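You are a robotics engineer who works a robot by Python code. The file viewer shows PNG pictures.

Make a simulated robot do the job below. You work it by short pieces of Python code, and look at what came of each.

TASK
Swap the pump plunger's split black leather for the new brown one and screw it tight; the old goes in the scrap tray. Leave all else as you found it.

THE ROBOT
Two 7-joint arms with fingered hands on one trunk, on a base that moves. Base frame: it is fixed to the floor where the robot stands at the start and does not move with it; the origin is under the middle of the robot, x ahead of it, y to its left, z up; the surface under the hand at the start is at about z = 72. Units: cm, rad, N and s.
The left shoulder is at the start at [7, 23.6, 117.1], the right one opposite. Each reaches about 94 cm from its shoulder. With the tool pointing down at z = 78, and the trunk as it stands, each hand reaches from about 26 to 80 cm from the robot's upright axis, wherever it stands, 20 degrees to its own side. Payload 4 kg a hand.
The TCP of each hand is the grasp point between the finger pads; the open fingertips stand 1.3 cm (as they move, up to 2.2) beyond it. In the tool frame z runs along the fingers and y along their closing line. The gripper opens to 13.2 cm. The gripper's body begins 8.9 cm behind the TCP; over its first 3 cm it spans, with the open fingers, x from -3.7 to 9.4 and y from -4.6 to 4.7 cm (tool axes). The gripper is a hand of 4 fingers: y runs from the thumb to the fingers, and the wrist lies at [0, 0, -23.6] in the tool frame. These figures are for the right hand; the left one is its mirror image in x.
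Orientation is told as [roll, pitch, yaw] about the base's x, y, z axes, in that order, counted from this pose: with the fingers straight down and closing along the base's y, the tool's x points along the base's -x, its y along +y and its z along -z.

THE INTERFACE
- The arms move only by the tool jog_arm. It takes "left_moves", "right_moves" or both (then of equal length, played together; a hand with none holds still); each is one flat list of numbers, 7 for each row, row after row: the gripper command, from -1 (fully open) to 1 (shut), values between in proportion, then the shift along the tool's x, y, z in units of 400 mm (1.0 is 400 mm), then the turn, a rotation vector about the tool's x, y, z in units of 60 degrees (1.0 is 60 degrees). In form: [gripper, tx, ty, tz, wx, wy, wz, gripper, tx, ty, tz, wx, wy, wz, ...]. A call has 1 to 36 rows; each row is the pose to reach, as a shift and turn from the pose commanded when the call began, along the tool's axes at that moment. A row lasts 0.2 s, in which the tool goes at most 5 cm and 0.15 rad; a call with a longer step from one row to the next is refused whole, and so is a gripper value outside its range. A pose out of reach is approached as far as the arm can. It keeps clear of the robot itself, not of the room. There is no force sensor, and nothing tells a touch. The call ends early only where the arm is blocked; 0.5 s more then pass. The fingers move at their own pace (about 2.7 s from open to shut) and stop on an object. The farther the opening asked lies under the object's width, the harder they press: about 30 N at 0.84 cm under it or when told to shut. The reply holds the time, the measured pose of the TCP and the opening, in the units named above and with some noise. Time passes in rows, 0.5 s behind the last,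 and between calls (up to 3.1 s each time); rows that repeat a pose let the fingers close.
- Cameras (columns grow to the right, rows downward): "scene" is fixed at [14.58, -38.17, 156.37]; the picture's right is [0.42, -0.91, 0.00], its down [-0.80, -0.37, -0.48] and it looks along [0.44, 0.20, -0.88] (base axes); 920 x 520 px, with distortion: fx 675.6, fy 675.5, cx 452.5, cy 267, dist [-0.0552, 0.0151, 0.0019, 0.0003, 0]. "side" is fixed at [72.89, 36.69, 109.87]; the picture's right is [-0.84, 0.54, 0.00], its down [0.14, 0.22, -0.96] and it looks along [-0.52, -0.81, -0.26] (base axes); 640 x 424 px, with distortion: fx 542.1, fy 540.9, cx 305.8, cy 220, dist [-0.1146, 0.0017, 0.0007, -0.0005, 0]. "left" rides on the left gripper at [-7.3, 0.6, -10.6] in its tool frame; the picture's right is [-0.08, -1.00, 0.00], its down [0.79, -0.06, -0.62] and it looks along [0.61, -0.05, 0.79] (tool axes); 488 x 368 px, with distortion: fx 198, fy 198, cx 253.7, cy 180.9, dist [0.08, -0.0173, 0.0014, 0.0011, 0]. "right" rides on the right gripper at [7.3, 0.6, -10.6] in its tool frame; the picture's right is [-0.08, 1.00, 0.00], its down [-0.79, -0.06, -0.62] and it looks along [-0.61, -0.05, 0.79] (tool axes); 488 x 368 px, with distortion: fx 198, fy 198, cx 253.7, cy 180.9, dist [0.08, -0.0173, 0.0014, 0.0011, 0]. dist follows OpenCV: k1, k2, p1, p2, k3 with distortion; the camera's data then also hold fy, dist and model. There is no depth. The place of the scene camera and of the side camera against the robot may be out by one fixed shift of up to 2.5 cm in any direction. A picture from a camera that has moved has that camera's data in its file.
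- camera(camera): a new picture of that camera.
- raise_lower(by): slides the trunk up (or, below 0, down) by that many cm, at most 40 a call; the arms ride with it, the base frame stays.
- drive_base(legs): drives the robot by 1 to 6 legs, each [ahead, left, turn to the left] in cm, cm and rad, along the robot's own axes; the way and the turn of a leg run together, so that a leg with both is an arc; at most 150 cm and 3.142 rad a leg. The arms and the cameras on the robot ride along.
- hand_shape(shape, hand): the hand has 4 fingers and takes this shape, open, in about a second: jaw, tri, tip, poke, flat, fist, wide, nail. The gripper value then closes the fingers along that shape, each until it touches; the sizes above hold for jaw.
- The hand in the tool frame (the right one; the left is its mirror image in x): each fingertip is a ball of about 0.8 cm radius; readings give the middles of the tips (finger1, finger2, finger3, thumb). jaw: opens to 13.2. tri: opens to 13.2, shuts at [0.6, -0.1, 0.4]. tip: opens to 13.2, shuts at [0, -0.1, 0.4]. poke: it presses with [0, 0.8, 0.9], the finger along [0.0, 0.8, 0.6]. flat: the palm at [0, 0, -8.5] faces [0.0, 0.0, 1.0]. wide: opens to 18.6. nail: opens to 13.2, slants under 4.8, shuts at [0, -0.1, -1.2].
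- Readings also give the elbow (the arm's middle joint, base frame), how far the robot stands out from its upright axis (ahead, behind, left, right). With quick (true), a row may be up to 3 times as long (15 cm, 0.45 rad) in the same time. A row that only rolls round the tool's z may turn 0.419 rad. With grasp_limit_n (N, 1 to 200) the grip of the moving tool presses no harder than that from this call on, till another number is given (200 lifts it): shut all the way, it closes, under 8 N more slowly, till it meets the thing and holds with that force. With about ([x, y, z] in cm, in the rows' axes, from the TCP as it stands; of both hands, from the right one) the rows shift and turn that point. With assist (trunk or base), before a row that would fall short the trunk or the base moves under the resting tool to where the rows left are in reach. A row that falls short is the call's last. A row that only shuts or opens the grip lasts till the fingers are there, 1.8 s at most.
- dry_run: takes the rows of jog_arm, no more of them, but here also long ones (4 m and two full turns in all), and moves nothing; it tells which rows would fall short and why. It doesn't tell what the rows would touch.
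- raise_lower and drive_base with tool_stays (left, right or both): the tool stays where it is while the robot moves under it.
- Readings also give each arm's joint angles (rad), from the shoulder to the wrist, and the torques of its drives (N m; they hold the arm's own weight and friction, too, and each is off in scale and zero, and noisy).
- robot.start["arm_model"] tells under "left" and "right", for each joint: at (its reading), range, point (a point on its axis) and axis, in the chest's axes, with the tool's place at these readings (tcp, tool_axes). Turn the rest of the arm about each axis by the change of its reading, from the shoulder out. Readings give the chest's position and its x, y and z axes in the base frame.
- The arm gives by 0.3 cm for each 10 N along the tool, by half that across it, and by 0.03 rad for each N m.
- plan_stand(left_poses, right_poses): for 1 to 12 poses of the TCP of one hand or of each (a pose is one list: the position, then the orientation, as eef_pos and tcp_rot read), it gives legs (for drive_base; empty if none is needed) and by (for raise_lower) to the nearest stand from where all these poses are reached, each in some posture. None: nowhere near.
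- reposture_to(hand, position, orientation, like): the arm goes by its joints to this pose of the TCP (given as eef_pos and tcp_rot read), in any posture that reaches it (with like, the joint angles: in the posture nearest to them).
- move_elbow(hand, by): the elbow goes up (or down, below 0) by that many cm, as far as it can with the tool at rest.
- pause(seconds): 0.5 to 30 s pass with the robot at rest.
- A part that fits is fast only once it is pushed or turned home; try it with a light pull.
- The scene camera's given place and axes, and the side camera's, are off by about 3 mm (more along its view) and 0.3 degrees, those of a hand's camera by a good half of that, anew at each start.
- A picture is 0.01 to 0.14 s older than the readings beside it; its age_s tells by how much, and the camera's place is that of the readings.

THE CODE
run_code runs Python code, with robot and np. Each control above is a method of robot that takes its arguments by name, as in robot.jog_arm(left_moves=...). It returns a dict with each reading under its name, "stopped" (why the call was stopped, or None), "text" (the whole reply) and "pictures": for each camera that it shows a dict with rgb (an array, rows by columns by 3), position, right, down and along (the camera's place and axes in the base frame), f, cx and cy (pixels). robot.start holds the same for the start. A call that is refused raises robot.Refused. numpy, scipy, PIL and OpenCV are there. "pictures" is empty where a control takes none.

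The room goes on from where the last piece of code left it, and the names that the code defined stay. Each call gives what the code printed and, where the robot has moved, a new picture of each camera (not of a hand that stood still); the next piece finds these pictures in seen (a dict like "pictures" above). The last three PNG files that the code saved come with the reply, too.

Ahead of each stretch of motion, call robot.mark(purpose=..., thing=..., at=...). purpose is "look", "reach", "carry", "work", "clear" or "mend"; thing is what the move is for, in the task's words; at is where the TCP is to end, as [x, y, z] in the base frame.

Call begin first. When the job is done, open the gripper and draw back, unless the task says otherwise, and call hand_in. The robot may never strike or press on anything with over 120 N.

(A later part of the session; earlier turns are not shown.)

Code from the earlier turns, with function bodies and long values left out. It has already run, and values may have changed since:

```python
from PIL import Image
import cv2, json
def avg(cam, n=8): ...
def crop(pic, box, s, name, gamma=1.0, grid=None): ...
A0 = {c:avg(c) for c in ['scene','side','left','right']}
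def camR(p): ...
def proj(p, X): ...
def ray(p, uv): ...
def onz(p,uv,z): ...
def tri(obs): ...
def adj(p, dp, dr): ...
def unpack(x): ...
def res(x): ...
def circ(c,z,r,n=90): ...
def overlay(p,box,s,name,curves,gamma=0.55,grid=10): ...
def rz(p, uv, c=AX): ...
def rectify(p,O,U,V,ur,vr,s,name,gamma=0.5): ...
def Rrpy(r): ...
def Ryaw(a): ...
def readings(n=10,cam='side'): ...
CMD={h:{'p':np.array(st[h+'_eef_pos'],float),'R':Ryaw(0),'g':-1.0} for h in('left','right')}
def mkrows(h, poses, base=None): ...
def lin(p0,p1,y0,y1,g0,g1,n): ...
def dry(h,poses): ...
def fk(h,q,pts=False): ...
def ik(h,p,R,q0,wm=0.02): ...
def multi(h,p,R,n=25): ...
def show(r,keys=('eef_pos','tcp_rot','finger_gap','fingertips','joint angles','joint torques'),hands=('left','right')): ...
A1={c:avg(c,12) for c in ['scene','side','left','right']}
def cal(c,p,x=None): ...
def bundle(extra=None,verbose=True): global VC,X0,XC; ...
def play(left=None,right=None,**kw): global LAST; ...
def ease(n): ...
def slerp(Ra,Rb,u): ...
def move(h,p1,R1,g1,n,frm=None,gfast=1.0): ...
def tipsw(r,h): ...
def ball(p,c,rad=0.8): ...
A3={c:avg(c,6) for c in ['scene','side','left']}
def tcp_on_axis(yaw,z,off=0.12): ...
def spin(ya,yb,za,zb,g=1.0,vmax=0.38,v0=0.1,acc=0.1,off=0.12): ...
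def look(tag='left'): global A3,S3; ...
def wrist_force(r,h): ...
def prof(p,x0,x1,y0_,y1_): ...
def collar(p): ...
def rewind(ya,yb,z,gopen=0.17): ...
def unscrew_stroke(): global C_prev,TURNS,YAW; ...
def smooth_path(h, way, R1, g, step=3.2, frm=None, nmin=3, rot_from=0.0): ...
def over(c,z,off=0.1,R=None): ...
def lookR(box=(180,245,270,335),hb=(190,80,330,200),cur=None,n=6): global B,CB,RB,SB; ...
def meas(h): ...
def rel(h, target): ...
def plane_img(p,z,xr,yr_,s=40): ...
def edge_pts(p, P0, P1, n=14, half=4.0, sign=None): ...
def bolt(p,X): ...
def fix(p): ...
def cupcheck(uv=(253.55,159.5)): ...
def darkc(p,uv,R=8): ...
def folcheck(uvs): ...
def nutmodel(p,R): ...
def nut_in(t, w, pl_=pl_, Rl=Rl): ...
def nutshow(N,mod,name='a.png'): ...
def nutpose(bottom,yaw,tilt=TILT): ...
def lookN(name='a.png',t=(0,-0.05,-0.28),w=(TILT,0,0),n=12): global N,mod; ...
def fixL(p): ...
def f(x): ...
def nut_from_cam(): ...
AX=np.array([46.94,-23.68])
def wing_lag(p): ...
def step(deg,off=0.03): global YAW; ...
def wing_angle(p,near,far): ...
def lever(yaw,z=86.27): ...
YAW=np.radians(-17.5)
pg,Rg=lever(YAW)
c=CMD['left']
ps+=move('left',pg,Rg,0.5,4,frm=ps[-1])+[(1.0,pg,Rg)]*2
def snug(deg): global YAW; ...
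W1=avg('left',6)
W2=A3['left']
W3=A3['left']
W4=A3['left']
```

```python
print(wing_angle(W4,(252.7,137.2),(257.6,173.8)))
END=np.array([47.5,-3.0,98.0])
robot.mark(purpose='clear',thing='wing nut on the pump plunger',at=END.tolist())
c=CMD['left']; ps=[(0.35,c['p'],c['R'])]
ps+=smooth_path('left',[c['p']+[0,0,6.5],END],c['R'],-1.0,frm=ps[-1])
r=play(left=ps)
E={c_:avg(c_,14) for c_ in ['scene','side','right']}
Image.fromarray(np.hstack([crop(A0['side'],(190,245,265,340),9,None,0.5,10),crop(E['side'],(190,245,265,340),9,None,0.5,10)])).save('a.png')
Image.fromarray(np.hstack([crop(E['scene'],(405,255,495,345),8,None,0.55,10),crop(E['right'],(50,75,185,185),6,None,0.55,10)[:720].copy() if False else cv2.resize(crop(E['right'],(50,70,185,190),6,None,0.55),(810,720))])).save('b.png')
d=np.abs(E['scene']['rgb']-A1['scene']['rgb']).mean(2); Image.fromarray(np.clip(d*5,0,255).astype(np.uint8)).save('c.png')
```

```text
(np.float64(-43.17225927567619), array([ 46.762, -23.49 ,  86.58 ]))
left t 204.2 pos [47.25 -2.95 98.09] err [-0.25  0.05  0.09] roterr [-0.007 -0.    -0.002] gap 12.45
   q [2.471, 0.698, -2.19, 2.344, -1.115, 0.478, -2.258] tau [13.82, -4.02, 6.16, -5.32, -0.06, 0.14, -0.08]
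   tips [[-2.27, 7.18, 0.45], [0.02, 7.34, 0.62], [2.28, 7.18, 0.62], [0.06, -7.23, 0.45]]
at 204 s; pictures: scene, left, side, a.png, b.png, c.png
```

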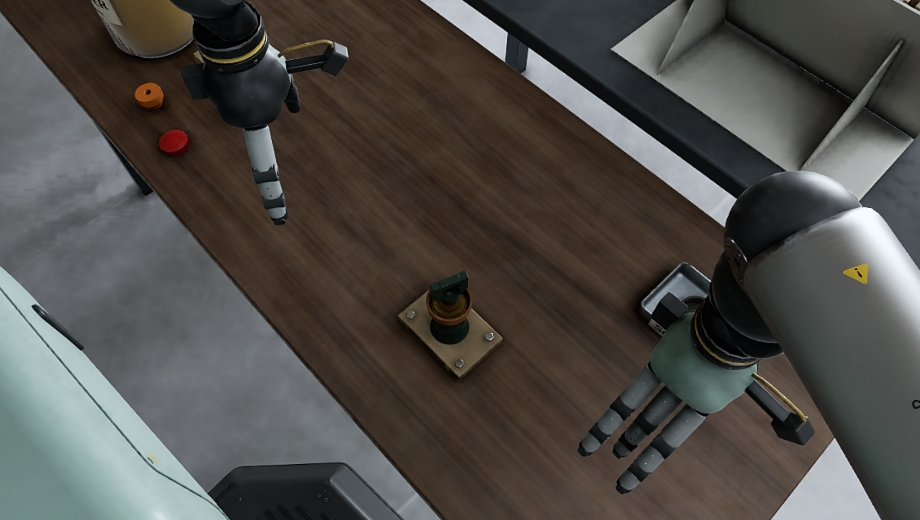

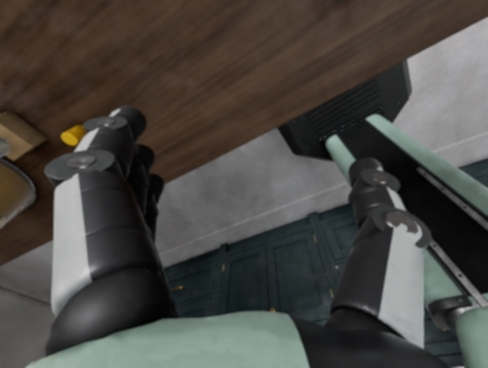

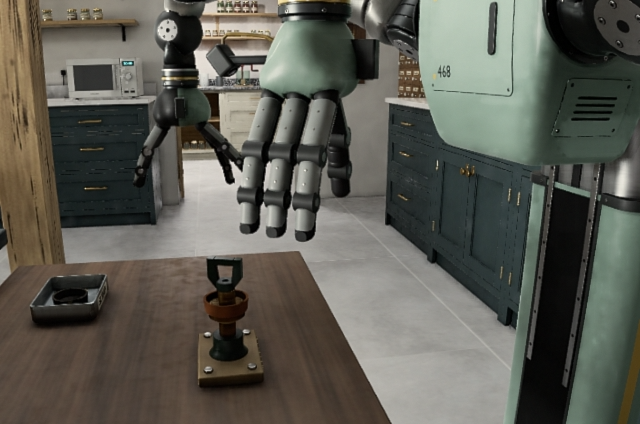

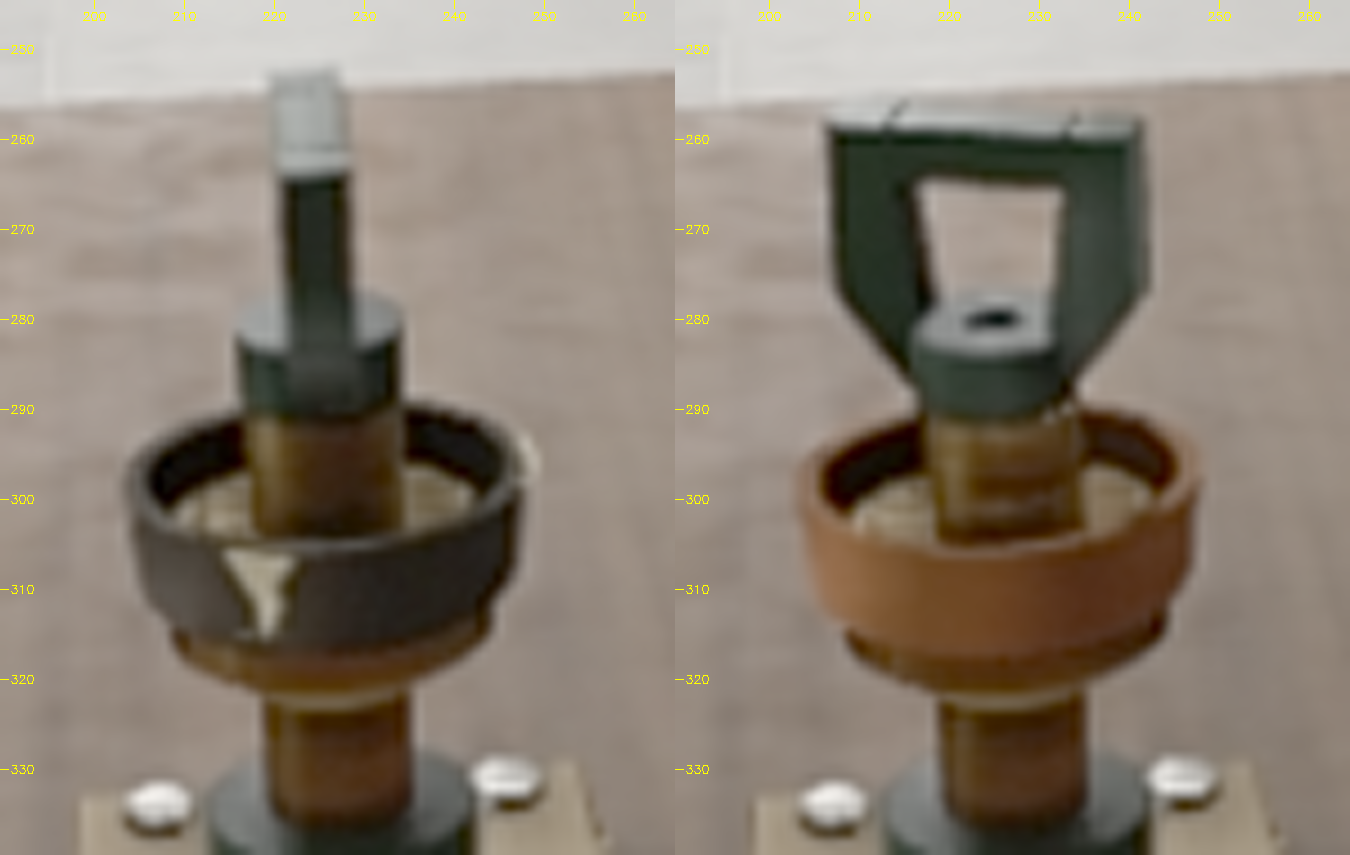

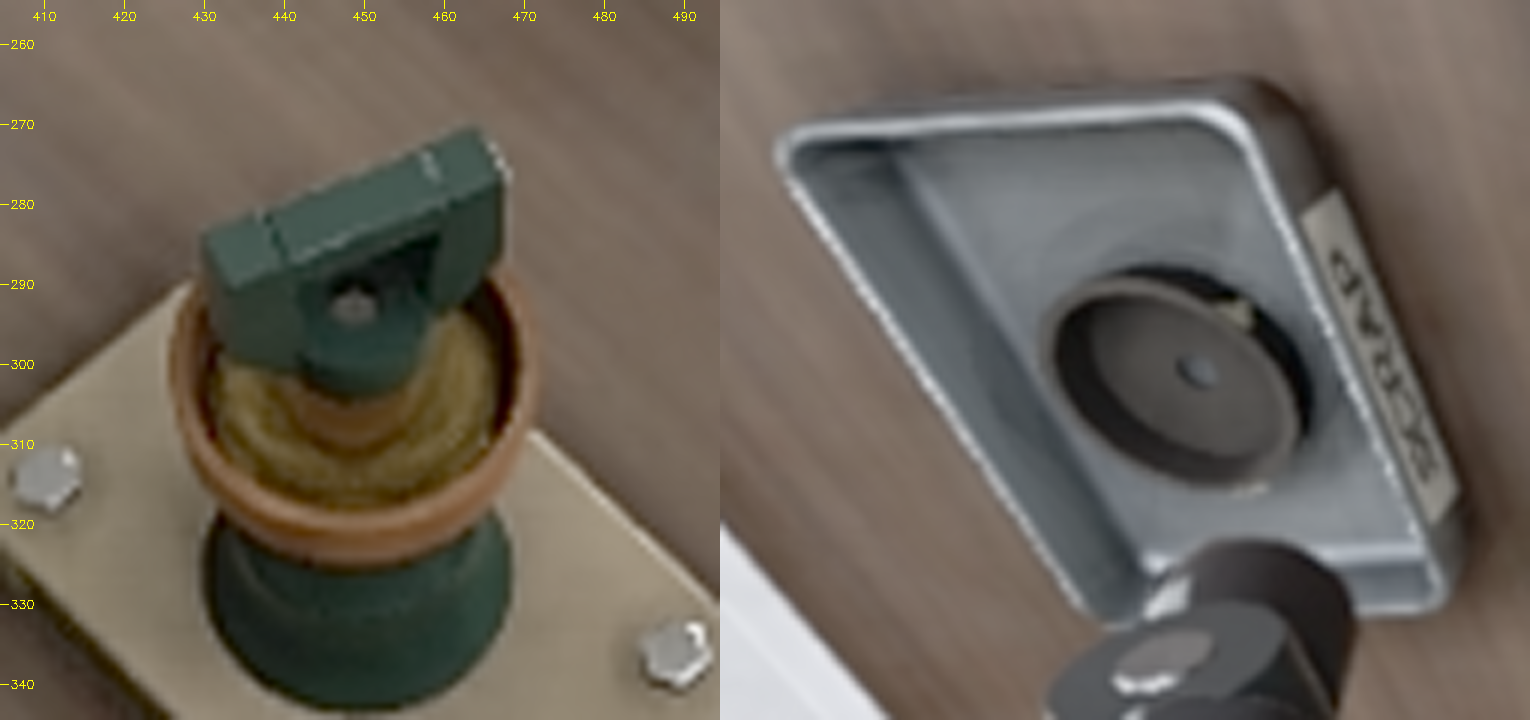

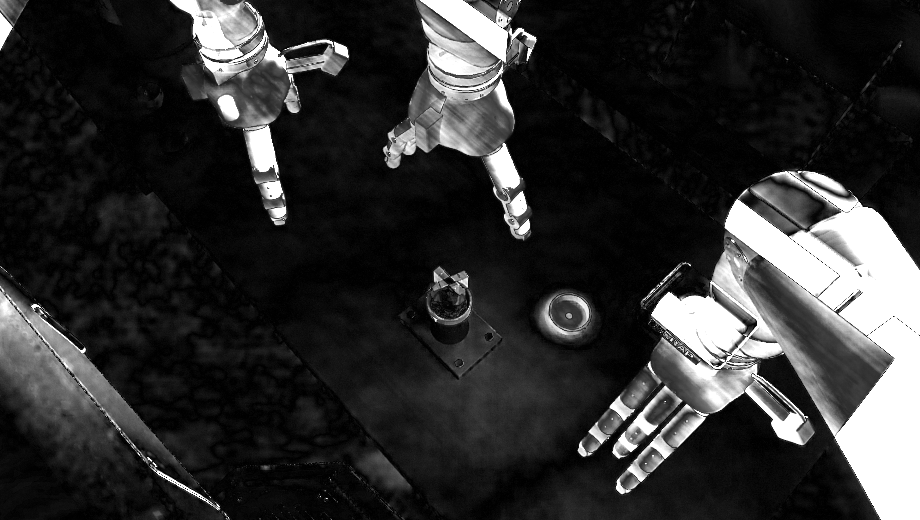

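```python
CE=cal('scene',E['scene']); a=onz(CE,(432.3,286.5),86.58); b=onz(CE,(465.8,273.0),86.58); d=b-a; print('wing angle',np.degrees(np.arctan2(d[1],d[0])))
def shift(p,q,box):
    f=lambda z:cv2.GaussianBlur(z['rgb'][box[1]:box[3],box[0]:box[2]].mean(2).astype(np.float32),(0,0),0.7)
    W=np.eye(2,3,dtype=np.float32); cc,W=cv2.findTransformECC(f(p),f(q),W,cv2.MOTION_TRANSLATION); return np.round(W[:,2],2),round(cc,3)
print('tray scene',shift(A1['scene'],E['scene'],(655,255,700,288)),'tray side',shift(A0['side'],E['side'],(22,290,50,328)),shift(A0['side'],E['side'],(90,268,112,322)))
print('plate',shift(A0['side'],E['side'],(190,345,270,392)))
```

```text
wing angle -40.74983180193233
tray scene (array([-0.25, -0.3 ], dtype=float32), 0.989) tray side (array([-0.06,  0.04], dtype=float32), 0.993) (array([0.04, 0.21], dtype=float32), 0.994)
plate (array([-0.01,  0.01], dtype=float32), 0.995)
at 204 s; pictures: none, as the robot has not moved
```

Request:
hand_in()

```text
Handed in.
```

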